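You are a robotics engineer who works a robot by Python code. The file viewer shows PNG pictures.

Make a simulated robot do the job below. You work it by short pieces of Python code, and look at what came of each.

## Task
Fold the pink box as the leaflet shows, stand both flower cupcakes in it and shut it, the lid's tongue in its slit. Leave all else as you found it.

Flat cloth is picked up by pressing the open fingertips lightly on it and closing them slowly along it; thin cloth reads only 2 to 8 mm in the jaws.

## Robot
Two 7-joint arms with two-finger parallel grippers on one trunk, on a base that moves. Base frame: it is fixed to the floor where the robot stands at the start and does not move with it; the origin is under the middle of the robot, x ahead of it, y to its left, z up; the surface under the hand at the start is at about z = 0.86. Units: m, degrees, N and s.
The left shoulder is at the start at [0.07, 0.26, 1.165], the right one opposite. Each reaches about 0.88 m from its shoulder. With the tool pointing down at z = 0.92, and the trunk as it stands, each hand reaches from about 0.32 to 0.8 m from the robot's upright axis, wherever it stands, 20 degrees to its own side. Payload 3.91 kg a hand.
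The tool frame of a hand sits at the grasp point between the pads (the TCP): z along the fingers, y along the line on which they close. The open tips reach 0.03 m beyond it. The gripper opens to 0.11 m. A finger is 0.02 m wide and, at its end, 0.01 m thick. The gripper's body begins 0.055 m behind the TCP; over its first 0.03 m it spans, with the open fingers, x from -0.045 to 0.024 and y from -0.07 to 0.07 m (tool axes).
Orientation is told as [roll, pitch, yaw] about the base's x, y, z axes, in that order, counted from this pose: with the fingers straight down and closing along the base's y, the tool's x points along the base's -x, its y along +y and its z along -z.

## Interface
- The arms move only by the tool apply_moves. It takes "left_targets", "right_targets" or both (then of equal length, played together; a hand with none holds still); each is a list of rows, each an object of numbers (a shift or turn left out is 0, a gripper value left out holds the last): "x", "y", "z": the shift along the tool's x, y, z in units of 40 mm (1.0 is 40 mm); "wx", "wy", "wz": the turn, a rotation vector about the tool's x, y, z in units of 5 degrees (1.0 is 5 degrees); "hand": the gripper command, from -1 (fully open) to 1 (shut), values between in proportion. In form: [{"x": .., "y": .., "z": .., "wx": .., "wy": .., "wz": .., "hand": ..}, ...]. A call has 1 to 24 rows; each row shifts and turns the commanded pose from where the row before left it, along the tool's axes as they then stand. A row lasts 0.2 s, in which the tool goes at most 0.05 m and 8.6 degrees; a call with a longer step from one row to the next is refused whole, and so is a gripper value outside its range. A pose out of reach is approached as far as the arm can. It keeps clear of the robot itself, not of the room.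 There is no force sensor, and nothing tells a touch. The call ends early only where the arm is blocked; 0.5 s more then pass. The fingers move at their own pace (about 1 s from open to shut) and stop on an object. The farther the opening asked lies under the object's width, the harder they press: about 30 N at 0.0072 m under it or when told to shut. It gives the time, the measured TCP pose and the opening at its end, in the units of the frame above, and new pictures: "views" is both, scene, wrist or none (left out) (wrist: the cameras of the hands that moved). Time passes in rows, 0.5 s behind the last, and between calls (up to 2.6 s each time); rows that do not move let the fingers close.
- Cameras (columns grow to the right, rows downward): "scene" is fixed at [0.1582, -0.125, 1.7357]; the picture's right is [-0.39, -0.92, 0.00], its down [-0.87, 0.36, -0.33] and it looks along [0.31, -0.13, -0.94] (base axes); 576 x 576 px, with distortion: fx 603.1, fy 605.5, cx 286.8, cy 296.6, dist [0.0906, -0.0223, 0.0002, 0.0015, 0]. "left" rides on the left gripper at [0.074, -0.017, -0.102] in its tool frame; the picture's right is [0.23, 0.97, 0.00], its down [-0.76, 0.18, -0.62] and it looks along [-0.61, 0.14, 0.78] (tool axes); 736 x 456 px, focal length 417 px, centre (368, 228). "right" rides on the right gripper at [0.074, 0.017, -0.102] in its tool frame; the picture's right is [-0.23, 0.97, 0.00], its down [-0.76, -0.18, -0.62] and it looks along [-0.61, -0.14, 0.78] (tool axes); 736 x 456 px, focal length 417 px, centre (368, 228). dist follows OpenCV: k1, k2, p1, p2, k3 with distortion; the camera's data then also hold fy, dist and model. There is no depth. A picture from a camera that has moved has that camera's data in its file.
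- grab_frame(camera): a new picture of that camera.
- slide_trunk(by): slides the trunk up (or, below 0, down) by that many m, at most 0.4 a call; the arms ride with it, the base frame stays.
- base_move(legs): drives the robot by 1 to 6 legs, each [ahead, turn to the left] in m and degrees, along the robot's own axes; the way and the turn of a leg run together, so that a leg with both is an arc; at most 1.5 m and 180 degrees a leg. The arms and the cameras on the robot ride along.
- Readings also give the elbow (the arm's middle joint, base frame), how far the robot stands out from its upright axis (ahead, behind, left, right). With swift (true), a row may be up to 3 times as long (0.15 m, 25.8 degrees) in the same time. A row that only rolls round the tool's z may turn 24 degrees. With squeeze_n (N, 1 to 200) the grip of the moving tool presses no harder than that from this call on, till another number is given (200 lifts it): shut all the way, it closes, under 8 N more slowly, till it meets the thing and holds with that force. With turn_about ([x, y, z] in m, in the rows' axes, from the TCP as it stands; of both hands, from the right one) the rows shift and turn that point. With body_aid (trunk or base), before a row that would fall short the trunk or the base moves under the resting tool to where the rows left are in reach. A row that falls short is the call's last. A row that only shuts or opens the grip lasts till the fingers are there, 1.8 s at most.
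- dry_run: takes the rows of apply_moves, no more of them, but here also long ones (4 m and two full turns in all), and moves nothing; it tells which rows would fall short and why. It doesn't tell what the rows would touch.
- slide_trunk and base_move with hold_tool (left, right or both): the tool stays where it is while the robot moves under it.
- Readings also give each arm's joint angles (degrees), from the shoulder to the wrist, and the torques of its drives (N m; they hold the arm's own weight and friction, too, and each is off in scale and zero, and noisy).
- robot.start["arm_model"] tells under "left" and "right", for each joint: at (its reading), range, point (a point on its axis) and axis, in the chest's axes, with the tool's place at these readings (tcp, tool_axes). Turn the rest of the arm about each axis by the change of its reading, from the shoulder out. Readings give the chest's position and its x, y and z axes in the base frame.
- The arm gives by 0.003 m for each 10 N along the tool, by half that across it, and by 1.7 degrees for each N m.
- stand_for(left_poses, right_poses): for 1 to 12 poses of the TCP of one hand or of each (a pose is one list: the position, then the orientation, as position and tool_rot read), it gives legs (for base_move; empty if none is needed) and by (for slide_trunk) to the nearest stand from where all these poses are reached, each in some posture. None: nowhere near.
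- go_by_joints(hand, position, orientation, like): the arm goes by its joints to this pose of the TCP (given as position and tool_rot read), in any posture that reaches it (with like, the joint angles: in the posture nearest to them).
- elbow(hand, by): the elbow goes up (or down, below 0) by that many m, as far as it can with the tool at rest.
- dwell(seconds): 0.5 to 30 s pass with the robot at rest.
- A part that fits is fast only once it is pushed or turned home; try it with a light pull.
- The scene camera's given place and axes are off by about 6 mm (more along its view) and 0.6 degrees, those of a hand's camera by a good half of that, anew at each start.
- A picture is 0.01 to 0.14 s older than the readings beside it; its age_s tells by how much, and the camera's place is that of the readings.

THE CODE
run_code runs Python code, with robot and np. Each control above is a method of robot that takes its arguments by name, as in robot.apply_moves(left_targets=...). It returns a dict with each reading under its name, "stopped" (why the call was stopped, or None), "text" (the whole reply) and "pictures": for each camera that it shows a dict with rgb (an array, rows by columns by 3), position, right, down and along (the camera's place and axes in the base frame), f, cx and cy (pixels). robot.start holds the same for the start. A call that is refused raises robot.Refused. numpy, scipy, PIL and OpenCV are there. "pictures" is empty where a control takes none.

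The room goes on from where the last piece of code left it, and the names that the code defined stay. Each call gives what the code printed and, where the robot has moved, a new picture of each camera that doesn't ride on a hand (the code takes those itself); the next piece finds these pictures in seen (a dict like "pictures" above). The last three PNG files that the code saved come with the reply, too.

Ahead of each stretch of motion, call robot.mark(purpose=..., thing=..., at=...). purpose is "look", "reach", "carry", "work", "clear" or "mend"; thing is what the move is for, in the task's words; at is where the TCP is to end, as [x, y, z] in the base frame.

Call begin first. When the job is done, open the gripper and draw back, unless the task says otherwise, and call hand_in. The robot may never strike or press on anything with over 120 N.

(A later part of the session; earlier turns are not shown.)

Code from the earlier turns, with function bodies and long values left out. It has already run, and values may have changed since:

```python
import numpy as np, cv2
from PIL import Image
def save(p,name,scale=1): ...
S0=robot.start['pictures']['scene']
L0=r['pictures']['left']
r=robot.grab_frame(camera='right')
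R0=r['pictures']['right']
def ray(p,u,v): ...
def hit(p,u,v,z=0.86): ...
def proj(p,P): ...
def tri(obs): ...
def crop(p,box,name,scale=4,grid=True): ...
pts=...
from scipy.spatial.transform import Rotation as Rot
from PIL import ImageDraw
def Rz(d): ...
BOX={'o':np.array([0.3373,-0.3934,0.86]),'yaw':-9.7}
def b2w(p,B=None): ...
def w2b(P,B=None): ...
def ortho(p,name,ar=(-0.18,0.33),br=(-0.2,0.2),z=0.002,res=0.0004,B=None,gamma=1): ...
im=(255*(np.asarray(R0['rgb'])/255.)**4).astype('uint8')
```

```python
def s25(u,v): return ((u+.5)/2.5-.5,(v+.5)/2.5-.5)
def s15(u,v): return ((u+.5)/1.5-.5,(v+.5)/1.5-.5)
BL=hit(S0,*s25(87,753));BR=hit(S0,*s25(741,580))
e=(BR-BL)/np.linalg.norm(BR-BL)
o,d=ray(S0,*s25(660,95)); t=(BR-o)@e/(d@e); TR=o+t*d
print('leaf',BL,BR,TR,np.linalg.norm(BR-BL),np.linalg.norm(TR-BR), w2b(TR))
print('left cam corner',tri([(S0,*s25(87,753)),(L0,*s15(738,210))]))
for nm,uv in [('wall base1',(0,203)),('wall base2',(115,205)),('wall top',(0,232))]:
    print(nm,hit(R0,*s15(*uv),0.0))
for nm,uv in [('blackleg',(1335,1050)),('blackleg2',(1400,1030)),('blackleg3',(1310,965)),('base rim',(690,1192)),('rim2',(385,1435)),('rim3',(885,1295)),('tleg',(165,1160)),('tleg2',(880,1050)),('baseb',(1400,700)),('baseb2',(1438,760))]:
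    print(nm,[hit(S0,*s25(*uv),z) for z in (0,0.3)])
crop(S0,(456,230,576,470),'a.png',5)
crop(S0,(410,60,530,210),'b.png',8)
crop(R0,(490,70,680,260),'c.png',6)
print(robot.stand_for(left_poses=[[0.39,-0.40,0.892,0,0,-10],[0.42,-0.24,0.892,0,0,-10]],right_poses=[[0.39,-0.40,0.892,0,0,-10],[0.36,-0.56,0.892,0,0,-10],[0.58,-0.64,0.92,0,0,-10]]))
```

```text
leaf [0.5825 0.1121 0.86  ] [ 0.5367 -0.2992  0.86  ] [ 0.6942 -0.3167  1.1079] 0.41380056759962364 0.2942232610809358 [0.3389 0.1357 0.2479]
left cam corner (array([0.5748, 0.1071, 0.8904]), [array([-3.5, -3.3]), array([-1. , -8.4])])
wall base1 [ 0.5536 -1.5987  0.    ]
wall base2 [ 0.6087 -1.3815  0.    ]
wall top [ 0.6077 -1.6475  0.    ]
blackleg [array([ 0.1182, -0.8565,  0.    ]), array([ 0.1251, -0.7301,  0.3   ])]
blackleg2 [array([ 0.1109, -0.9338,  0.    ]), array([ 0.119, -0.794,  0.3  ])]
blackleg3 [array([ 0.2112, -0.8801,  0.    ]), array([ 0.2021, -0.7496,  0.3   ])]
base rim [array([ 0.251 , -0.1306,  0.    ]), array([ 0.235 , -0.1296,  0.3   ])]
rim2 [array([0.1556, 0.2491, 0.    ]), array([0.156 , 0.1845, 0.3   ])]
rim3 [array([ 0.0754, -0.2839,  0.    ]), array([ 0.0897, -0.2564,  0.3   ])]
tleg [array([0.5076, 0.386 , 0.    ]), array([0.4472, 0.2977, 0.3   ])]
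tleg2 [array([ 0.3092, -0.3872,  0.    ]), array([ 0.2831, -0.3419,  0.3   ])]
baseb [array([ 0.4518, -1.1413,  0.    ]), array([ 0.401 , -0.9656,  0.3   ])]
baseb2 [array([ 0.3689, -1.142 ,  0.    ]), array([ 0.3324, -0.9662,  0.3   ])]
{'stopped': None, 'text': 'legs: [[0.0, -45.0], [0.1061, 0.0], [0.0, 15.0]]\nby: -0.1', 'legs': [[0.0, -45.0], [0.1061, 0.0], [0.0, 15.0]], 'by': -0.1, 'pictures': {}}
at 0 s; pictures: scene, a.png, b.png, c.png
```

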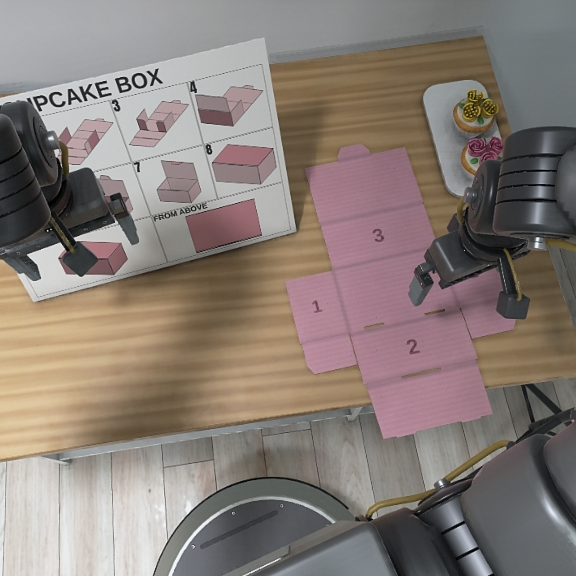

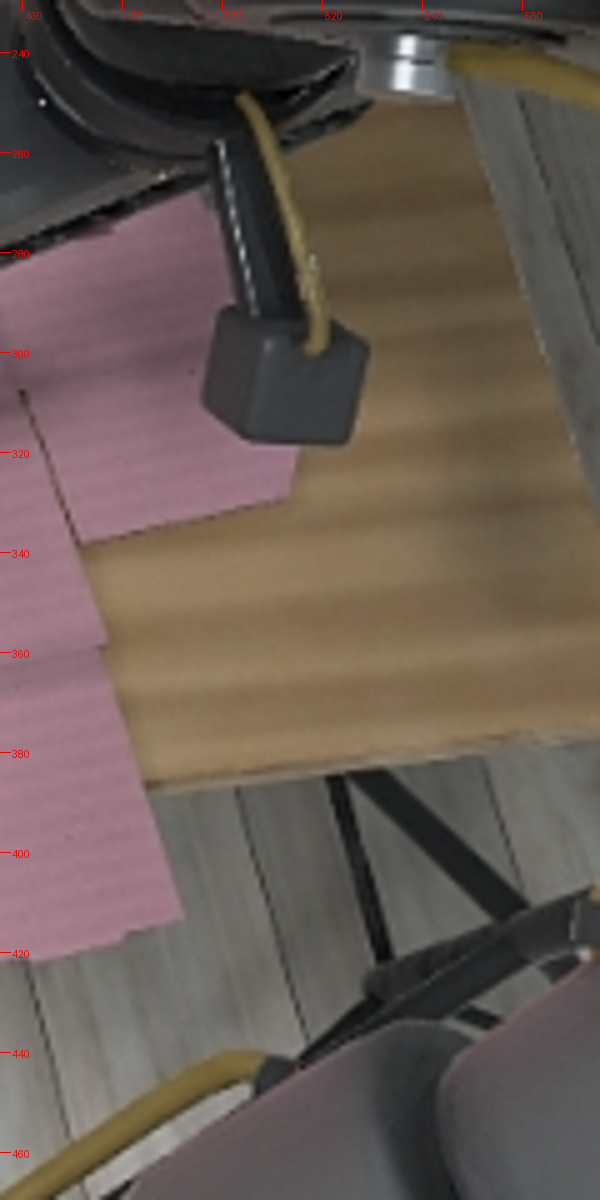

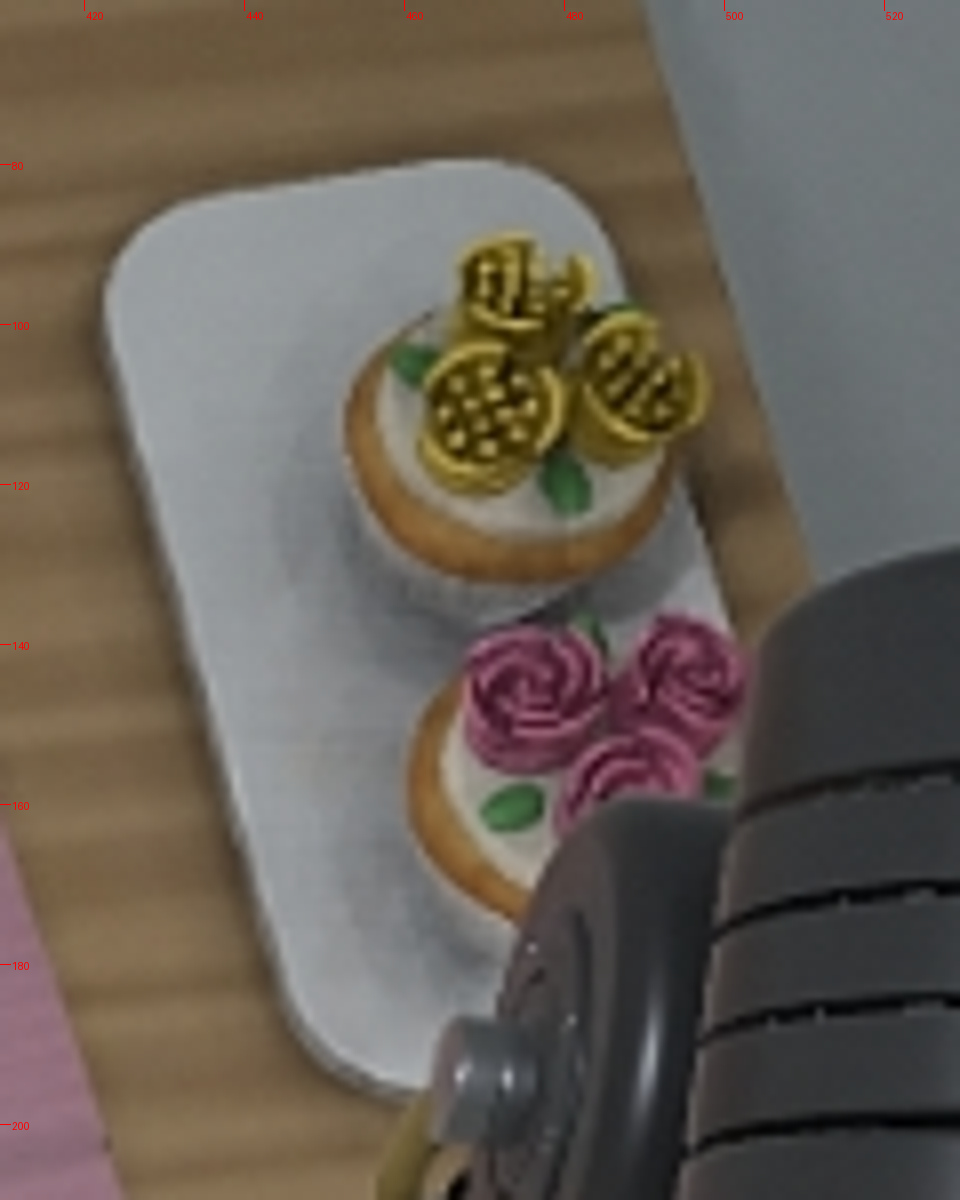

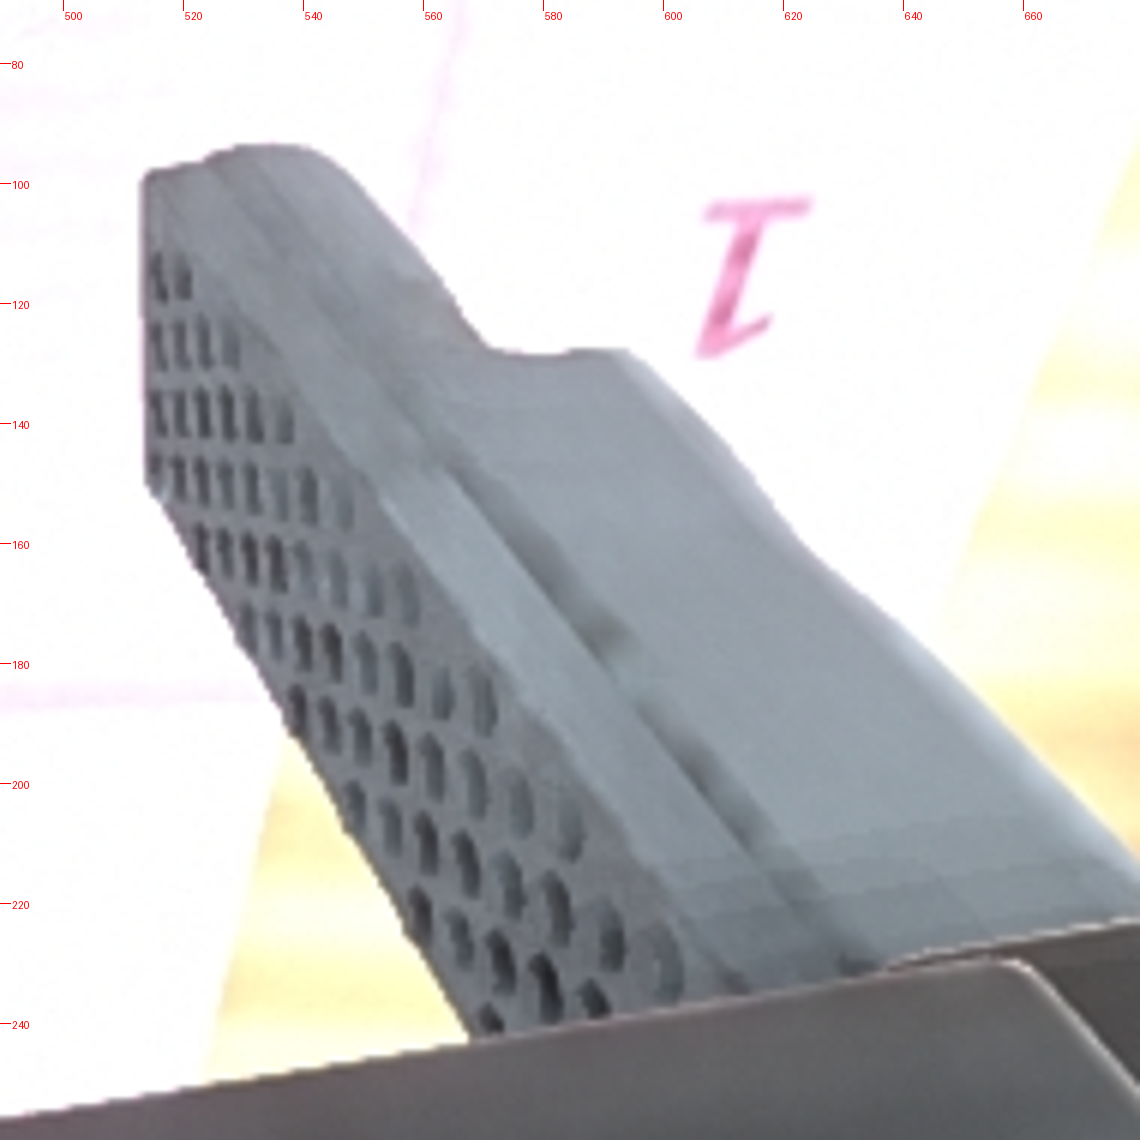

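```python
R_DOWN=np.diag([-1.,1.,-1.])
def rpy2R(rpy): return Rot.from_euler('xyz',rpy,degrees=True).as_matrix()@R_DOWN
def R2rpy(R): return Rot.from_matrix(R@R_DOWN.T).as_euler('xyz',degrees=True)
ST=robot.start
def pose(h,st=None):
    st=st or ST; return np.array(st[h+'_position'],float),rpy2R(st[h+'_tool_rot'])
def camtool(p,h,st):
    P,R=pose(h,st); return dict(p,position=R.T@(p['position']-P),right=R.T@p['right'],down=R.T@p['down'],along=R.T@p['along'])
CR=camtool(R0,'right',ST);CL=camtool(L0,'left',ST)
print({k:v for k,v in CR.items() if k!='rgb'})
def hitax(c,u,v,ax,val):
    o,d=ray(c,u,v);return (o+d*(val-o[ax])/d[ax])*1000
for uv in [(513.5,99),(514,150),(568,243),(598,215)]: print('padface',uv,hitax(CR,*uv,1,0.055))
for uv in [(515,98),(523,96),(528,94),(536,93.5),(543,95),(550,101),(572,127),(594,128),(622,158),(680,215)]: print('side',uv,hitax(CR,*uv,0,0.010))
for uv in [(304,248),(339,306)]: print('other pad',hitax(CR,*s15(*uv),1,-0.055))
for uv in [(308,154),(311,215)]: print('L pad',hitax(CL,*s15(*uv),1,-0.055))
for uv in [(792,262),(758,320)]: print('L pad',hitax(CL,*s15(*uv),1,0.055))
print(hit(L0,*s15(738,210)),hit(S0,*s25(87,753)))
AM=robot.start['arm_model']
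def fk(h,q,full=False):
    m=AM[h];R=np.eye(3);t=np.zeros(3);pts=[];axs=[]
    for i in range(7):
        p=R@np.array(m['point'][i])+t;a=R@np.array(m['axis'][i]);a=a/np.linalg.norm(a)
        pts.append(p);axs.append(a)
        Q=Rot.from_rotvec(a*np.radians(q[i]-m['at'][i])).as_matrix()
        R=Q@R;t=Q@(t-p)+p
    P=R@np.array(m['tcp'])+t;RR=R@np.array(m['tool_axes']).T
    return (P,RR,np.array(pts),np.array(axs)) if full else (P,RR)
for h in AM:
    P,RR,pp,aa=fk(h,[0,0,0,0,0,0,0],True);print(h,P,RR,pp,aa,sep='\n')
crop(L0,(490,150,690,360),'c.png',5)
crop(R0,(90,150,250,330),'b.png',6)
```

```text
{'position': array([ 0.0753,  0.017 , -0.1028]), 'right': array([-0.2279,  0.9737,  0.0012]), 'down': array([-0.7615, -0.1775, -0.6233]), 'along': array([-0.6068, -0.1431,  0.7819]), 'f': 417.0, 'cx': 368.0, 'cy': 228.0, 'age_s': 0.03}
padface (513.5, 99) [ 7.2098 55.     44.5052]
padface (514, 150) [-14.2093  55.      45.064 ]
padface (568, 243) [-13.6805  55.     -11.8378]
padface (598, 215) [  7.8812  55.     -26.5127]
side (515, 98) [10.     54.0947 39.0026]
side (523, 96) [10.     56.8668 39.2127]
side (528, 94) [10.     58.7679 39.9395]
side (536, 93.5) [10.     61.1724 38.9606]
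side (543, 95) [10.     62.7731 36.6199]
side (550, 101) [10.     63.2452 31.0432]
side (572, 127) [10.     63.0205 11.3791]
side (594, 128) [10.     67.9307  8.3212]
side (622, 158) [10.     67.7136 -9.0166]
side (680, 215) [ 10.      68.2086 -33.284 ]
other pad [ 17.7904 -55.      22.5476]
other pad [  0.1712 -55.      23.8597]
L pad [ 15.4931 -55.      21.8014]
L pad [  0.5239 -55.      23.5863]
L pad [12.5615 55.     25.7544]
L pad [-5.6554 55.     26.6328]
[0.5941 0.124  0.86  ] [0.5825 0.1121 0.86  ]
left
[ 0.0699  0.2603 -0.8781]
[[-1.      0.      0.0001]
 [ 0.      1.     -0.0002]
 [-0.0001 -0.0002 -1.    ]]
[[ 0.0698  0.1881  0.    ]
 [ 0.0698  0.2604 -0.    ]
 [ 0.0698  0.2604 -0.1135]
 [ 0.1009  0.2604 -0.3784]
 [ 0.07    0.2603 -0.6105]
 [ 0.0699  0.2603 -0.6881]
 [ 0.0699  0.2603 -0.7431]]
[[ 0.     -1.      0.0002]
 [ 1.      0.0001  0.0002]
 [-0.0002  0.0002  1.    ]
 [ 0.     -1.      0.0002]
 [ 1.     -0.      0.0001]
 [-0.     -1.      0.0002]
 [-0.0001  0.0002  1.    ]]
right
[ 0.0699 -0.2602 -0.8778]
[[-1.      0.      0.    ]
 [ 0.      1.     -0.0004]
 [-0.     -0.0004 -1.    ]]
[[ 0.0698 -0.1875  0.0001]
 [ 0.0698 -0.2599  0.0001]
 [ 0.0699 -0.26   -0.1134]
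 [ 0.1009 -0.26   -0.3783]
 [ 0.0699 -0.2601 -0.6103]
 [ 0.0699 -0.2601 -0.6878]
 [ 0.0699 -0.2602 -0.7428]]
[[ 0.     -1.      0.0002]
 [-1.     -0.     -0.0002]
 [ 0.0001 -0.0002 -1.    ]
 [ 0.0001 -1.      0.0003]
 [-1.     -0.0001 -0.0001]
 [-0.     -1.      0.0004]
 [ 0.     -0.0004 -1.    ]]
at 0 s; pictures: c.png, b.png
```

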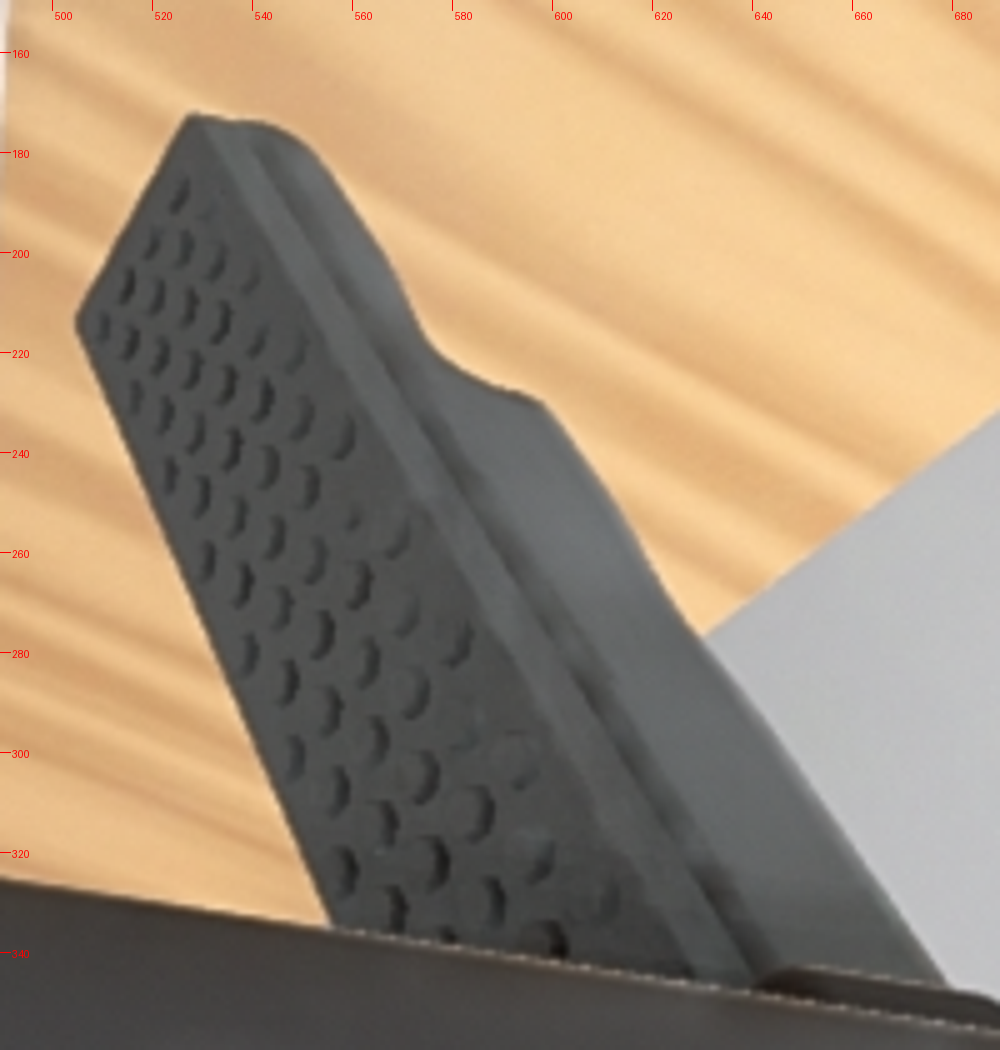

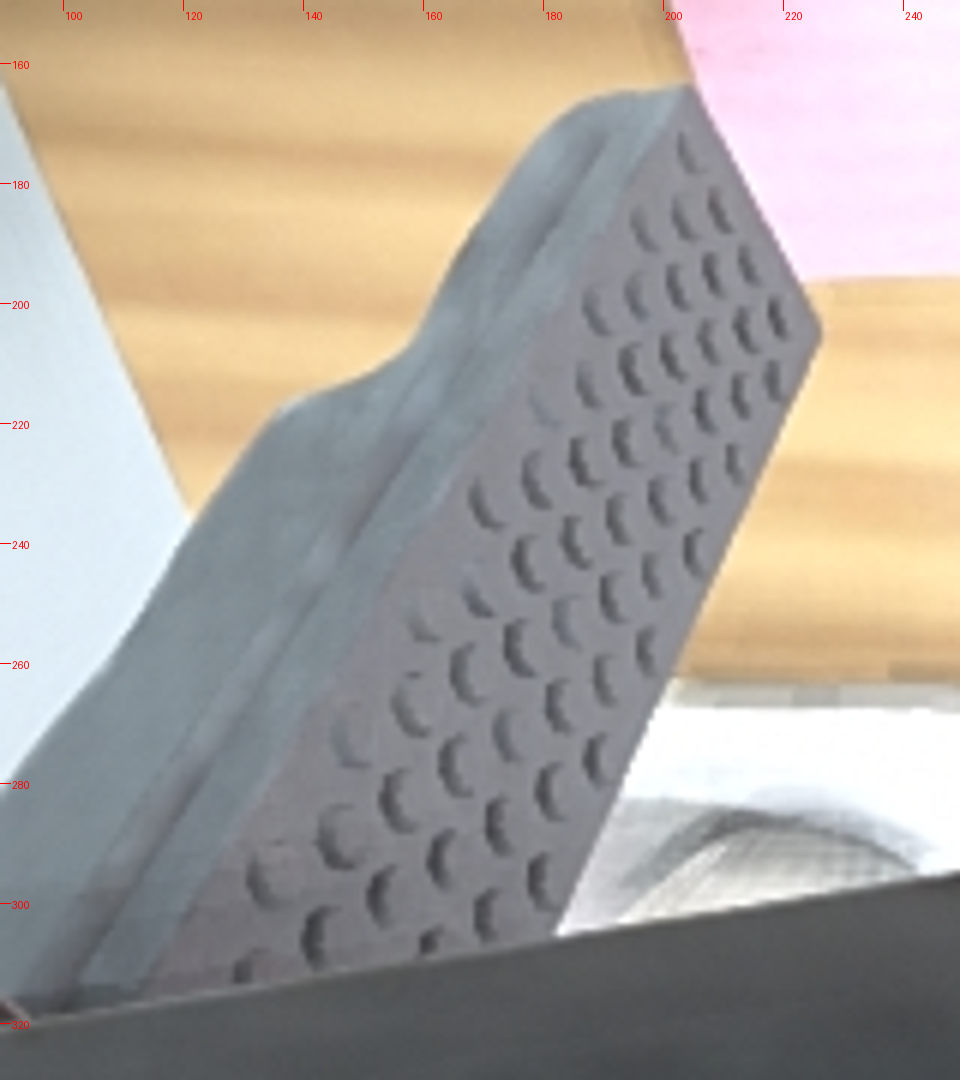

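```python
from scipy.optimize import least_squares
LIM=np.array(AM['left']['range'])
def rodr(a,t):
    K=np.array([[0,-a[2],a[1]],[a[2],0,-a[0]],[-a[1],a[0],0]]);return np.eye(3)+np.sin(t)*K+(1-np.cos(t))*K@K
_M={h:(np.array(AM[h]['point']),np.array(AM[h]['axis'])/np.linalg.norm(AM[h]['axis'],axis=1)[:,None],np.array(AM[h]['at']),np.array(AM[h]['tcp']),np.array(AM[h]['tool_axes']).T) for h in AM}
def fk(h,q,full=False):
    P0,A0,at,tcp,TA=_M[h];R=np.eye(3);t=np.zeros(3);pts=np.zeros((7,3));axs=np.zeros((7,3))
    for i in range(7):
        p=R@P0[i]+t;a=R@A0[i];pts[i]=p;axs[i]=a
        Q=rodr(a,np.radians(q[i]-at[i]));R=Q@R;t=Q@(t-p)+p
    P=R@tcp+t;RR=R@TA
    return (P,RR,pts,axs) if full else (P,RR)
def logR(R):
    c=np.clip((np.trace(R)-1)/2,-1,1);t=np.arccos(c)
    if t>3.0: return Rot.from_matrix(R).as_rotvec()
    v=np.array([R[2,1]-R[1,2],R[0,2]-R[2,0],R[1,0]-R[0,1]])/2
    return v if t<1e-6 else v*t/np.sin(t)
def ik(h,P,R,q0,it=40,null=0.3):
    q=np.array(q0,float);mid=LIM.mean(1);half=(LIM[:,1]-LIM[:,0])/2
    for k in range(it):
        p,r,pts,axs=fk(h,q,True)
        e=np.r_[P-p,0.25*logR(R@r.T)]
        J=np.vstack([np.cross(axs,p-pts).T,0.25*axs.T])
        Ji=J.T@np.linalg.inv(J@J.T+1e-4*np.eye(6))
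        x=(q-mid)/half; g=-np.sign(x)*np.abs(x)**5*null*(k<it-6)
        dq=Ji@e+(np.eye(7)-Ji@J)@g
        dq*=min(1,0.3/np.abs(dq).max())
        q=np.clip(q+np.degrees(dq),LIM[:,0],LIM[:,1])
    p,r=fk(h,q)
    return q,np.linalg.norm(np.r_[P-p,0.25*logR(R@r.T)])
def toolR(psi,tilt=0,az=0):
    # box-frame tool rotation: yaw psi, then wrist leaned by tilt toward azimuth az (0=back,90=left,180=front,-90=right)
    ax=np.array([-np.sin(np.radians(az)),np.cos(np.radians(az)),0])
    return rodr(ax,np.radians(tilt))@Rz(psi)@R_DOWN
keys={'left':[((50,40,0),180,0,0),((50,135,0),180,0,0),((50,60,60),180,45,90),((-30,90,50),180,20,120),((85,0,0),270,35,0),((85,0,0),180,35,30),((230,60,0),180,0,0),((106,60,140),180,80,90),((50,60,80),180,50,90)],
'right':[((50,-40,0),180,0,0),((50,-135,0),180,0,0),((50,-60,60),180,45,-90),((-30,-90,50),180,20,-120),((-140,0,-10),90,55,180),((-140,-60,-15),180,55,-90),((-30,0,130),90,20,180),((0,0,30),90,0,0),((320,-195,20),180,0,0),((235,-185,20),180,0,0),((53,0,10),180,0,0),((270,-40,0),90,0,0),((106,-60,140),180,80,-90)]}
QS={'left':[[60,40,-60,90,0,60,0],[110,10,-110,90,-30,60,0],[40,80,-20,100,-40,20,0]],'right':[[60,40,-60,90,0,60,0],[110,10,-110,90,-30,60,0],[10,110,0,120,-50,20,0],[60,40,60,90,0,60,0]]}
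def evalstand(x,y,hd,cz,verbose=False):
    out=[]
    for h in keys:
        for tip,psi,tl,az in keys[h]:
            R=Rz(BOX['yaw'])@toolR(psi,tl,az);P=b2w(np.array(tip)/1000)-0.03*R[:,2]
            Pc=Rz(-hd)@(P-[x,y,cz]);Rc=Rz(-hd)@R
            best=(-99,None)
            for q0 in QS[h]:
                q,e=ik(h,Pc,Rc,q0,25)
                m=np.min(np.minimum(q-LIM[:,0],LIM[:,1]-q)) if e<0.002 else -e*1000
                if m>best[0]: best=(m,q)
                if m>25: break
            out.append(int(best[0]))
            if verbose: print(h,tip,psi,tl,az,int(best[0]),np.round(best[1]))
    return out
import time;t=time.time()
for c in [(0,0,-45,1.165),(0.06,-0.05,-40,1.165),(0.04,-0.1,-40,1.165),(0.02,-0.16,-35,1.165),(0.02,-0.16,-35,1.1),(0.02,-0.16,-25,1.165),(0,-0.22,-25,1.165),(-0.03,-0.3,-14,1.165)]:
    print(c,evalstand(*c))
print(time.time()-t)
for z in (1.2,1.3): print(hit(S0,*s25(600,1400),z),hit(S0,*s25(920,1305),z))
```

```text
(0, 0, -45, 1.165) [17, 18, 21, 18, 4, 26, 13, 22, 19, 16, 15, 24, 24, -20, 31, 21, 17, -99, -99, 16, -99, -14]
(0.06, -0.05, -40, 1.165) [17, 19, 11, 10, 15, 27, 15, 12, 8, 18, 16, 30, 21, -99, 30, 2, 19, -99, -99, 18, -99, 34]
(0.04, -0.1, -40, 1.165) [19, 17, 4, 0, 20, 27, 15, 8, 2, 18, 17, 32, 19, -99, 24, 5, 19, -99, -99, 19, -99, 42]
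(0.02, -0.16, -35, 1.165) [19, 13, 2, -52, 19, 26, 16, 9, 0, 19, 18, 34, 12, -74, 15, 4, 20, -99, 1, 19, -95, 54]
(0.02, -0.16, -35, 1.1) [20, 10, -2, -57, 20, 26, 15, 5, -14, 20, 18, 33, 11, -99, 9, 7, 21, -99, -7, 20, -80, 55]
(0.02, -0.16, -25, 1.165) [17, 19, 11, 2, 9, 26, 15, 17, 9, 18, 16, 31, 2, -99, 8, -34, 18, -99, 13, 19, 9, 49]
(0, -0.22, -25, 1.165) [19, 15, 7, -58, 19, 25, 16, 16, 5, 19, 17, 30, 2, -59, 5, 3, 20, -99, 13, 19, 0, 46]
(-0.03, -0.3, -14, 1.165) [19, 18, 15, -44, 12, 24, 15, 26, 14, 19, 18, 21, -17, -26, -20, 8, 20, -31, 14, 19, 6, 35]
4.506376504898071
[ 0.1398 -0.0761  1.2   ] [ 0.1256 -0.1834  1.2   ]
[ 0.1432 -0.0852  1.3   ] [ 0.1316 -0.1725  1.3   ]
at 0 s; pictures: none, as the robot has not moved
```

```python
from scipy.spatial.transform import Slerp
def W(tip,psi,tilt=0,az=0,w=None,off=(0,0,30),B=None):
    """waypoint: tool point `off` (mm, tool axes) is put at `tip` (mm, box frame)"""
    B=B or BOX
    R=Rz(B['yaw'])@toolR(psi,tilt,az);P=b2w(np.array(tip,float)/1000,B)-R@(np.array(off,float)/1000)
    return (P,R,w)
def interp(A,Bp,n):
    rv=logR(A[1].T@Bp[1]);out=[]
    for i in range(1,n+1):
        s=i/n;w=Bp[2] if (A[2] is None or Bp[2] is None) else A[2]+(Bp[2]-A[2])*s
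        out.append((A[0]+(Bp[0]-A[0])*s,A[1]@Rot.from_rotvec(rv*s).as_matrix(),w))
    return out
def nsteps(A,Bp,v=0.04,w=8.2):
    return max(1,int(np.ceil(max(np.linalg.norm(Bp[0]-A[0])/v,np.degrees(np.linalg.norm(logR(A[1].T@Bp[1])))/w)-1e-6)))
def dense(wps,v=0.04,w=8.2):
    out=[]
    for A,Bp in zip(wps[:-1],wps[1:]): out+=interp(A,Bp,nsteps(A,Bp,v,w))
    return out
def sim(h,q,wps,stand,verbose=True):
    x,y,hd,cz=stand;q=np.array(q,float);res=[]
    for i,(A,Bp) in enumerate(zip(wps[:-1],wps[1:])):
        me=0;mm=999
        for P,R,_ in interp(A,Bp,nsteps(A,Bp)):
            q,e=ik(h,Rz(-hd)@(P-[x,y,cz]),Rz(-hd)@R,q,10,0.1)
            me=max(me,e);mm=min(mm,np.min(np.minimum(q-LIM[:,0],LIM[:,1]-q)))
        el=Rz(hd)@fk(h,q,True)[2][3]+[x,y,cz]
        if verbose: print(h,i,'err %.3f margin %d'%(me,mm),np.round(q).astype(int),np.round(el,2))
        res.append((round(me,3),int(mm)))
    return q,res
for stand in [(0,0,-38,1.165),(0,0,-45,1.165),(0.03,-0.03,-45,1.165)]:
    print(stand)
    x,y,hd,cz=stand
    def st0(h):
        P,R=pose(h);return (Rz(hd)@P+[x,y,0],Rz(hd)@R,110)
    Lw=[st0('left'),W((53,40,170),70),W((53,40,60),180),W((53,40,0),180),W((53,130,110),180),W((53,135,0),180),W((53,130,60),180,45,90),W((53,60,60),180,45,90),W((-35,100,20),180,20,135),W((10,55,20),180,20,150),W((50,30,110),180),W((88,0,0),180,30,0)]
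    Rw=[st0('right'),W((-100,-150,150),70),W((53,-135,60),180),W((53,-135,0),180),W((53,-130,60),180,45,-90),W((53,-60,60),180,45,-90),W((60,-40,110),180),W((70,-40,0),180),W((50,-60,110),180),W((-35,-100,20),180,20,-135),W((10,-55,20),180,20,-150),W((-140,-100,30),140,45,-130),W((-150,0,-15),90,45,180),W((-60,0,120),90,45,180),W((40,0,100),90,15,180),W((0,0,30),90)]
    sim('left',ST['left_joint angles'],Lw,stand);sim('right',ST['right_joint angles'],Rw,stand)
```

```text
(0, 0, -38, 1.165)
left 0 err 0.000 margin 6 [ 123  -11 -116   72  -68   41  -88] [ 0.4  -0.11  1.35]
left 1 err 0.000 margin 11 [ 108  -10 -112   74  -70   24   23] [ 0.44 -0.13  1.27]
left 2 err 0.000 margin 12 [ 102  -11 -116   73  -67   20   23] [ 0.44 -0.14  1.23]
left 3 err 0.000 margin 15 [ 116    4 -110   98  -69   24   32] [ 0.49 -0.05  1.32]
left 4 err 0.000 margin 17 [ 105    3 -115   98  -64   12   33] [ 0.5  -0.07  1.25]
left 5 err 0.000 margin 17 [ 91  36 -99 126 -40 -23  18] [0.59 0.12 1.16]
left 6 err 0.000 margin 23 [ 89  26 -96 115 -42 -22  18] [0.58 0.05 1.16]
left 7 err 0.000 margin 12 [ 106   -7 -108  118  -71  -14   62] [ 0.45 -0.12  1.26]
left 8 err 0.000 margin 12 [ 107  -11 -112  101  -69   -7   49] [ 0.43 -0.13  1.26]
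left 9 err 0.000 margin 10 [ 115  -12 -113   71  -71   32   22] [ 0.41 -0.13  1.31]
left 10 err 0.040 margin 0 [  92  -21 -147   26  -26   84   30] [ 0.4  -0.17  1.15]
right 0 err 0.007 margin 0 [-45 147  46 113 -60  28  65] [-0.03 -0.55  1.38]
right 1 err 0.141 margin 0 [-66 147  59  81 -68  23 -56] [ 0.03 -0.58  1.29]
right 2 err 0.163 margin 0 [-66 147  53  83 -59  20 -52] [ 0.03 -0.58  1.28]
right 3 err 0.148 margin 0 [-66 147  40  63 -18  72 -45] [ 0.02 -0.59  1.28]
right 4 err 0.125 margin 0 [-66 147  42  75 -13  62 -36] [ 0.02 -0.59  1.28]
right 5 err 0.175 margin 0 [-66 147  70  89 -75  22 -43] [ 0.03 -0.58  1.29]
right 6 err 0.216 margin 0 [-66 147  60  90 -61  15 -39] [ 0.03 -0.58  1.29]
right 7 err 0.190 margin 0 [-66 147  70  89 -76  22 -45] [ 0.03 -0.58  1.29]
right 8 err 0.103 margin 0 [-66 143  49 111 -39   9 -46] [ 0.   -0.6   1.28]
right 9 err 0.047 margin 0 [-66 147  52 110 -40   2 -38] [ 0.02 -0.58  1.28]
right 10 err 0.010 margin 0 [-57 119  25 124 -12  14 -23] [-0.17 -0.61  1.25]
right 11 err 0.268 margin 0 [-66 130  41 144  -5 -78  18] [-0.08 -0.62  1.25]
right 12 err 0.202 margin 0 [-55 147  52 144 -49 -45  85] [ 0.   -0.57  1.34]
right 13 err 0.125 margin 0 [-66 147  74 110 -67   3  64] [ 0.03 -0.58  1.29]
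right 14 err 0.158 margin 0 [-66 147  66 107 -65  11  63] [ 0.03 -0.58  1.29]
(0, 0, -45, 1.165)
left 0 err 0.000 margin 6 [ 123   -1 -115   83  -69   36  -81] [ 0.44 -0.12  1.36]
left 1 err 0.000 margin 14 [ 109    0 -113   85  -69   21   30] [ 0.47 -0.14  1.28]
left 2 err 0.000 margin 17 [ 103   -1 -116   84  -66   16   30] [ 0.47 -0.15  1.24]
left 3 err 0.000 margin 15 [ 118   13 -111  107  -69   22   38] [ 0.51 -0.06  1.33]
left 4 err 0.000 margin 17 [ 106   12 -116  107  -64    8   38] [ 0.53 -0.09  1.25]
left 5 err 0.000 margin 11 [  91   45 -100  133  -41  -27   21] [0.61 0.1  1.16]
left 6 err 0.000 margin 16 [ 89  34 -96 122 -44 -26  22] [0.6  0.03 1.16]
left 7 err 0.000 margin 12 [ 107   -2 -110  125  -72  -15   70] [ 0.46 -0.15  1.27]
left 8 err 0.000 margin 14 [ 108   -4 -114  109  -69   -8   57] [ 0.45 -0.16  1.27]
left 9 err 0.000 margin 14 [ 115   -2 -113   82  -69   28   30] [ 0.45 -0.14  1.32]
left 10 err 0.000 margin 7 [  95  -11 -139   36  -54   72    7] [ 0.43 -0.19  1.18]
right 0 err 0.044 margin 0 [-55 147  61 104 -71  27  59] [-0.06 -0.56  1.34]
right 1 err 0.223 margin 0 [-66 147  61  78 -67  23 -57] [-0.05 -0.58  1.29]
right 2 err 0.242 margin 0 [-66 147  57  80 -59  20 -54] [-0.05 -0.58  1.28]
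right 3 err 0.229 margin 0 [-66 147  41  59 -14  74 -43] [-0.05 -0.59  1.28]
right 4 err 0.207 margin 0 [-66 147  44  71 -12  64 -36] [-0.05 -0.59  1.28]
right 5 err 0.249 margin 0 [-66 147  70  87 -72  22 -43] [-0.04 -0.58  1.29]
right 6 err 0.288 margin 0 [-66 147  62  89 -61  15 -40] [-0.04 -0.58  1.29]
right 7 err 0.264 margin 0 [-66 147  70  86 -74  22 -46] [-0.04 -0.58  1.29]
right 8 err 0.181 margin 0 [-66 147  53 104 -39  13 -48] [-0.05 -0.58  1.28]
right 9 err 0.124 margin 0 [-66 147  58 105 -41   4 -41] [-0.05 -0.58  1.28]
right 10 err 0.088 margin 0 [-64 130  32 119  -8  17 -20] [-0.16 -0.6   1.25]
right 11 err 0.226 margin 0 [-66 144  37 144  10 -75   8] [-0.07 -0.59  1.27]
right 12 err 0.137 margin 0 [-64 147  67 144 -57 -40  80] [-0.05 -0.58  1.3 ]
right 13 err 0.196 margin 0 [-66 147  75 106 -66   3  61] [-0.04 -0.58  1.29]
right 14 err 0.224 margin 0 [-66 147  68 104 -65  11  61] [-0.04 -0.58  1.29]
(0.03, -0.03, -45, 1.165)
left 0 err 0.000 margin 7 [ 125    2 -111   94  -67   33  -72] [ 0.48 -0.13  1.37]
left 1 err 0.000 margin 16 [ 111    2 -111   96  -67   18   40] [ 0.5  -0.16  1.29]
left 2 err 0.000 margin 18 [ 104    1 -115   95  -64   12   39] [ 0.51 -0.17  1.25]
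left 3 err 0.000 margin 16 [ 119   14 -109  117  -67   20   47] [ 0.54 -0.09  1.34]
left 4 err 0.000 margin 18 [ 106   12 -115  116  -64    5   47] [ 0.56 -0.11  1.26]
left 5 err 0.000 margin 3 [  91   45 -100  141  -44  -33   27] [0.64 0.07 1.16]
left 6 err 0.000 margin 7 [ 90  34 -97 131 -46 -32  29] [0.63 0.   1.16]
left 7 err 0.000 margin 9 [ 111   -7 -112  132  -70  -16   82] [ 0.46 -0.2   1.29]
left 8 err 0.000 margin 14 [ 111   -7 -115  117  -69   -9   67] [ 0.46 -0.2   1.28]
left 9 err 0.000 margin 17 [ 117    0 -111   94  -67   26   39] [ 0.49 -0.16  1.33]
left 10 err 0.000 margin 20 [  97   -2 -123   57  -59   53   11] [ 0.5  -0.19  1.2 ]
right 0 err 0.026 margin 0 [-51 147  60 115 -67  26  67] [-0.04 -0.58  1.36]
right 1 err 0.186 margin 0 [-66 147  64  87 -68  20 -51] [-0.01 -0.61  1.29]
right 2 err 0.207 margin 0 [-66 147  58  89 -60  16 -49] [-0.02 -0.61  1.29]
right 3 err 0.191 margin 0 [-66 147  45  69 -21  67 -46] [-0.02 -0.61  1.28]
right 4 err 0.161 margin 0 [-66 147  47  80 -17  57 -37] [-0.02 -0.61  1.28]
right 5 err 0.221 margin 0 [-66 147  73  96 -73  20 -36] [-0.01 -0.61  1.29]
right 6 err 0.262 margin 0 [-66 147  64  97 -61  11 -34] [-0.01 -0.61  1.29]
right 7 err 0.238 margin 0 [-66 147  73  95 -74  20 -39] [-0.01 -0.61  1.29]
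right 8 err 0.154 margin 0 [-66 147  53 113 -39   7 -44] [-0.02 -0.61  1.28]
right 9 err 0.105 margin 0 [-66 147  58 114 -42  -1 -36] [-0.02 -0.61  1.29]
right 10 err 0.068 margin 0 [-61 126  29 127  -9  11 -22] [-0.16 -0.63  1.25]
right 11 err 0.295 margin 0 [-66 147  38 144 -12 -84  37] [-0.02 -0.62  1.28]
right 12 err 0.244 margin 0 [-51 147  47 144 -41 -51  86] [-0.05 -0.59  1.36]
right 13 err 0.183 margin 0 [-66 147  77 115 -67   1  69] [-0.01 -0.61  1.29]
right 14 err 0.209 margin 0 [-66 147  70 112 -65   9  68] [-0.01 -0.61  1.29]
at 0 s; pictures: none, as the robot has not moved
```

```python
LOG=[]
def keep(r):
    global ST
    if 'left_position' in r: ST=r
    if r.get('stopped'): print('STOPPED',r['stopped'])
    return r
def snap(*cams):
    out=[]
    for c in cams:
        p=robot.grab_frame(camera=c)['pictures'][c];p=dict(p,cam=c,st={k:v for k,v in ST.items() if k not in('pictures','arm_model')});LOG.append(p);out.append(p)
    return out if len(out)>1 else out[0]
for p,c in((S0,'scene'),(L0,'left'),(R0,'right')): LOG.append(dict(p,cam=c,st={k:v for k,v in ST.items() if k not in('pictures','arm_model')}))
robot.mark(purpose='reach',thing='pink box',at=[0.37,-0.38,1.10])
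r=keep(robot.base_move(legs=[[0,-42]]));print(r['text'])
S1,L1,R1=snap('scene','left','right');save(S1,'a.png',2);save(L1,'b.png',1.5);save(R1,'c.png',1.5)
```

```text
clock: 2.8
left_position: [0.3854, -0.3593, 1.1009]
left_tool_rot: [0.0, 0.0, -42.3]
left_gripper_width: 0.11
left_joint angles: [137.4, -9.3, -132.4, 84.0, -42.0, 51.3, -172.3]
left_joint torques: [18.99, 7.44, 2.4, -6.21, -0.16, -0.04, -0.09]
left_elbow: [0.3674, -0.0951, 1.424]
right_position: [-0.0412, -0.5485, 1.0264]
right_tool_rot: [0.1, 0.0, -42.3]
right_gripper_width: 0.1101
right_joint angles: [-12.1, 132.1, 5.9, 135.9, -52.8, 21.1, 150.0]
right_joint torques: [13.38, 17.06, 4.77, -2.97, 0.07, 0.01, -0.1]
right_elbow: [-0.2472, -0.5016, 1.4081]
trunk travel left (down, up): [-0.675, 0.265]
robot x, y, heading: [-0.0008, 0.004, -42.4]
stands out: [0.574, 0.284, 0.325, 0.623]
chest position: [-0.0011, -0.0002, 1.1651]
chest axes: [[0.7396, -0.6731, 0.0001], [0.6731, 0.7396, 0.0006], [-0.0005, -0.0004, 1.0]]
at 3 s; pictures: scene, a.png, b.png, c.png
```

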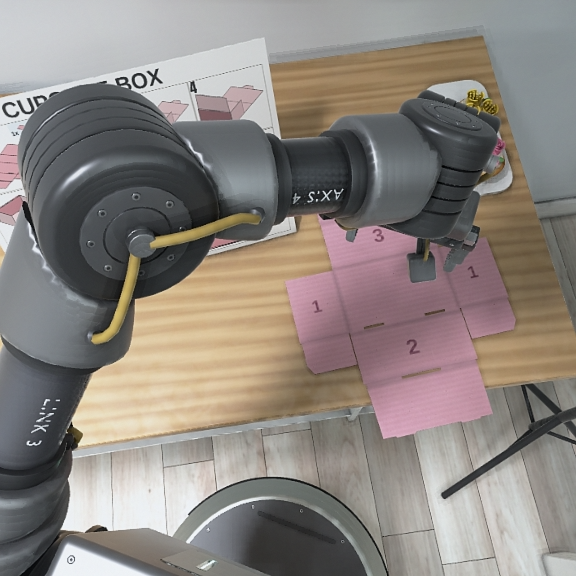

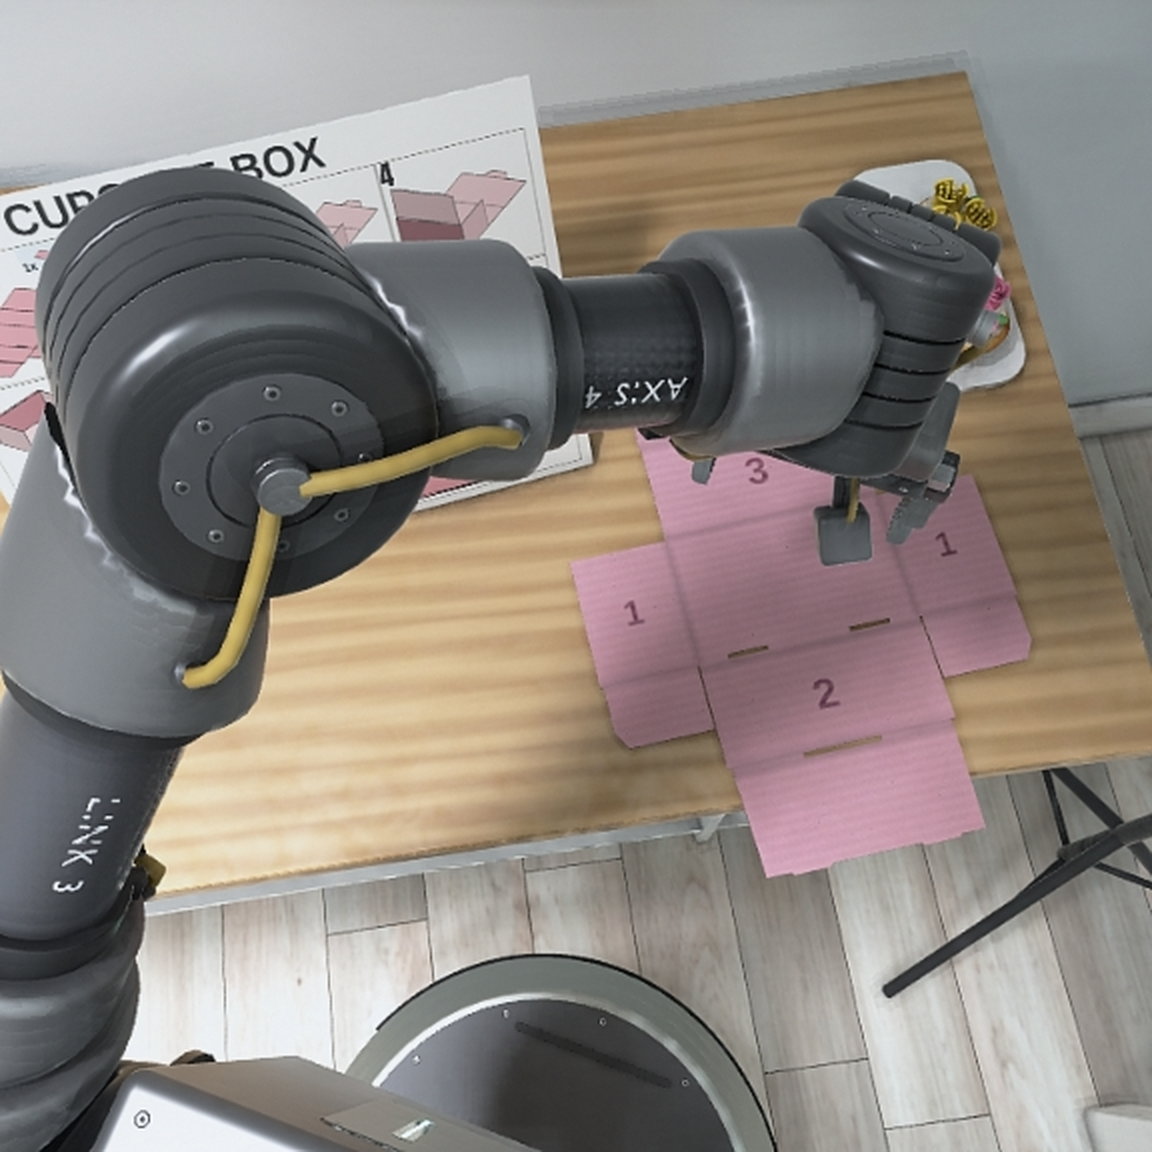

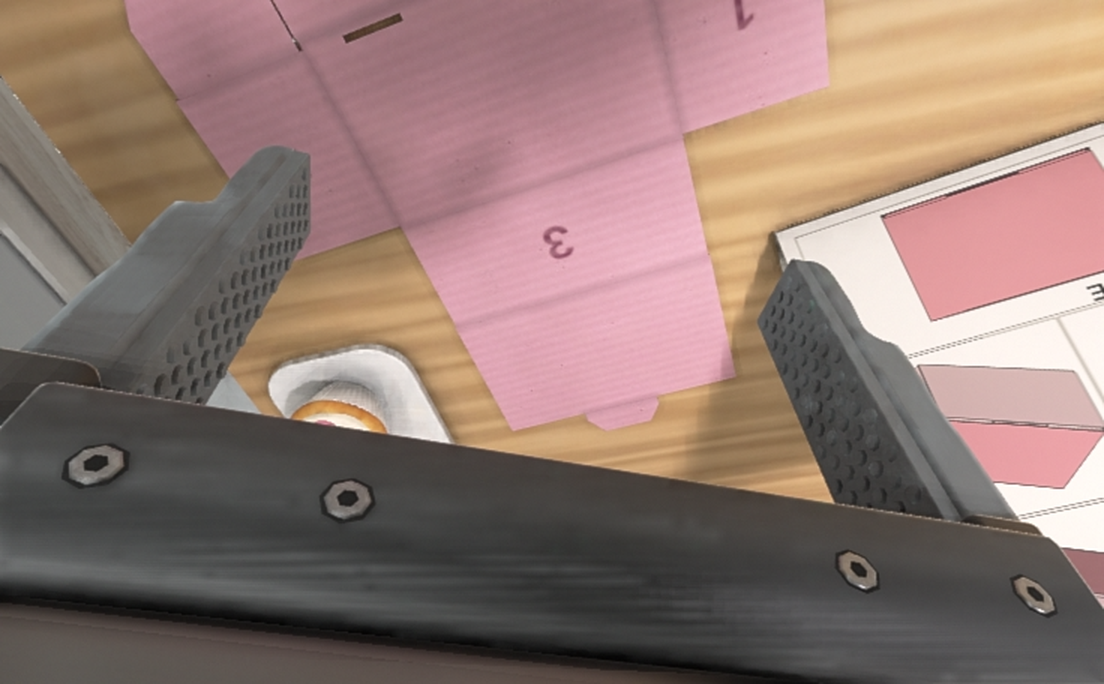

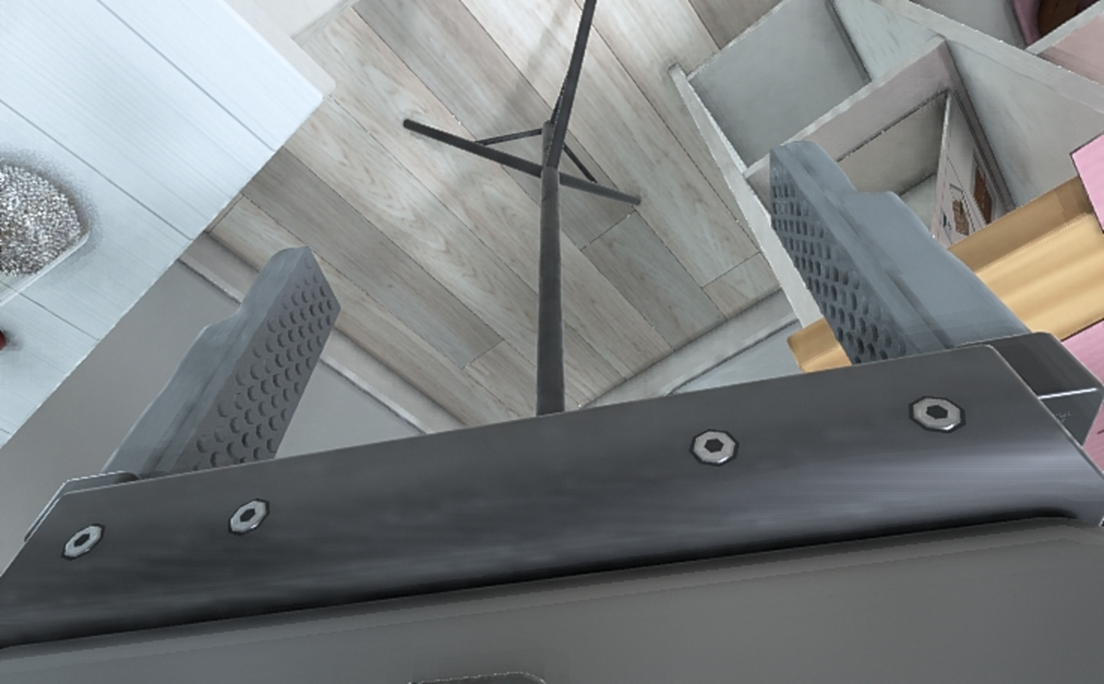

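```python
def s2(u,v): return ((u+.5)/2-.5,(v+.5)/2-.5)
print('feet',hit(S1,*s2(888,992),0),hit(R1,*s15(405,124),0),hit(R1,*s15(638,201),0))
print('hub',tri([(S1,*s2(1063,853)),(R1,*s15(548,125))]), tri([(S1,*s2(1130,828)),(R1,*s15(551,170))]))
for z in (0.6,0.75,0.9): print('white corner',hit(R1,*s15(325,97),z),hit(S1,*s2(1092,1108),z),hit(R1,*s15(0,445),z),hit(R1,*s15(225,0),z))
def stand_now():
    ca=np.array(ST['chest axes']);cp=ST['chest position'];return (cp[0],cp[1],np.degrees(np.arctan2(ca[0][1],ca[0][0])),cp[2])
stand=stand_now();print(stand)
def ikw(h,wp,q0,stand=None,**k):
    x,y,hd,cz=stand or stand_now();return ik(h,Rz(-hd)@(wp[0]-[x,y,cz]),Rz(-hd)@wp[1],q0,**k)
def fkw(h,q,stand=None):
    x,y,hd,cz=stand or stand_now();P,R,pts,ax=fk(h,q,True);return Rz(hd)@P+[x,y,cz],Rz(hd)@R,pts@Rz(hd).T+[x,y,cz]
Rw=[W((0,-135,110),180),W((53,-135,60),180),W((53,-135,0),180),W((53,-130,60),180,45,-90),W((53,-60,60),180,45,-90),W((60,-40,110),180),W((70,-40,0),180),W((50,-60,110),180),W((-35,-100,20),180,20,-135),W((10,-55,20),180,20,-150),W((-140,-100,30),140,45,-130),W((-150,0,-15),90,45,180),W((-60,0,120),90,45,180),W((40,0,100),90,15,180),W((0,0,30),90)]
for q0 in ([100,10,-110,90,-60,20,0],[50,10,-30,60,-10,70,0],[100,-10,-140,60,-20,70,0]):
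    q,e=ikw('right',Rw[0],q0);print(np.round(q),e,fkw('right',q)[2][3])
q,e=ikw('right',Rw[0],[100,10,-110,90,-60,20,0])
sim('right',q,Rw,stand)
qs=np.array(ST['right_joint angles'])
for s in np.linspace(0,1,9):
    P,R,pts=fkw('right',qs+(q-qs)*s);print(round(s,2),P,np.round(R[:,2],2),pts[3])
```

```text
feet [ 0.0338 -0.5313  0.    ] [-0.0771 -0.9598  0.    ] [ 0.3652 -0.8383  0.    ]
hub (array([ 0.1083, -0.7737,  0.1542]), [array([-0.9,  1.2]), array([-0.2,  1.7])]) (array([ 0.109 , -0.769 ,  0.3495]), [array([-3. ,  3.1]), array([-0.8,  4.9])])
white corner [-0.1448 -0.7253  0.6   ] [-0.067  -0.5055  0.6   ] [-0.316  -1.3525  0.6   ] [-0.2337 -0.7003  0.6   ]
white corner [-0.1275 -0.6575  0.75  ] [-0.0373 -0.4552  0.75  ] [-0.2501 -1.1068  0.75  ] [-0.1912 -0.6396  0.75  ]
white corner [-0.1102 -0.5898  0.9   ] [-0.0075 -0.405   0.9   ] [-0.1843 -0.8611  0.9   ] [-0.1487 -0.579   0.9   ]
(-0.0011, -0.0002, np.float64(-42.30490635021631), 1.1651)
[ 116.   16. -120.   84.  -70.   27.  -56.] 5.461481524738782e-16 [ 0.075  -0.5254  1.3156]
[ 116.   16. -120.   84.  -70.   27.  -56.] 1.1084708396951316e-15 [ 0.075  -0.5253  1.3157]
[ 116.   16. -120.   84.  -70.   27.  -56.] 9.299253226037263e-16 [ 0.075  -0.5254  1.3157]
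right 0 err 0.000 margin 15 [ 109    7 -123   68  -68   29  -62] [ 0.13 -0.5   1.27]
right 1 err 0.000 margin 17 [ 102    8 -122   66  -66   23  -63] [ 0.14 -0.51  1.23]
right 2 err 0.000 margin 10 [  97    8 -137   37  -50   85  -74] [ 0.13 -0.52  1.19]
right 3 err 0.000 margin 20 [  97   13 -116   53  -61   64  -72] [ 0.11 -0.53  1.2 ]
right 4 err 0.000 margin 13 [ 114    1 -117   74  -71   30  -50] [ 0.15 -0.46  1.31]
right 5 err 0.000 margin 15 [ 102    0 -120   70  -65   21  -51] [ 0.17 -0.47  1.23]
right 6 err 0.000 margin 12 [ 114    4 -117   76  -71   29  -52] [ 0.14 -0.48  1.31]
right 7 err 0.000 margin 17 [ 101   36 -110  105  -55    8  -52] [-0.02 -0.6   1.22]
right 8 err 0.000 margin 27 [  99   27 -106  104  -57    0  -46] [ 0.04 -0.58  1.21]
right 9 err 0.000 margin 23 [ 81  66 -92 120 -43  14 -27] [-0.21 -0.61  1.14]
right 10 err 0.055 margin 0 [  88   34 -124  144  -46  -74   57] [-0.01 -0.6   1.14]
right 11 err 0.057 margin 0 [ 124   21 -125  144  -46  -42   80] [ 0.03 -0.53  1.35]
right 12 err 0.000 margin 7 [ 116   10 -114  102  -58    8   61] [ 0.11 -0.5   1.32]
right 13 err 0.000 margin 20 [ 109    6 -117   96  -64   16   57] [ 0.14 -0.49  1.27]
0.0 [-0.0412 -0.5481  1.0272] [ 0. -0. -1.] [-0.2499 -0.5018  1.4092]
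0.12 [-0.0693 -0.5785  1.0065] [ 0.21  0.07 -0.97] [-0.3379 -0.5019  1.3374]
0.25 [-0.059  -0.5859  0.9607] [ 0.4   0.18 -0.9 ] [-0.3734 -0.5154  1.2427]
0.38 [-0.004  -0.5748  0.9148] [ 0.51  0.33 -0.8 ] [-0.3514 -0.5435  1.1543]
0.5 [ 0.0791 -0.5485  0.8887] [ 0.51  0.48 -0.71] [-0.281  -0.5788  1.0989]
0.62 [ 0.1639 -0.5148  0.8862] [ 0.41  0.57 -0.71] [-0.1813 -0.6077  1.0925]
0.75 [ 0.2322 -0.4899  0.9011] [ 0.25  0.55 -0.8 ] [-0.0759 -0.6149  1.1366]
0.88 [ 0.2808 -0.4921  0.9337] [ 0.09  0.35 -0.93] [ 0.0141 -0.5889  1.2183]
1.0 [ 0.3146 -0.5265  1.    ] [-0. -0. -1.] [ 0.075  -0.5254  1.3156]
at 3 s; pictures: none, as the robot has not moved
```

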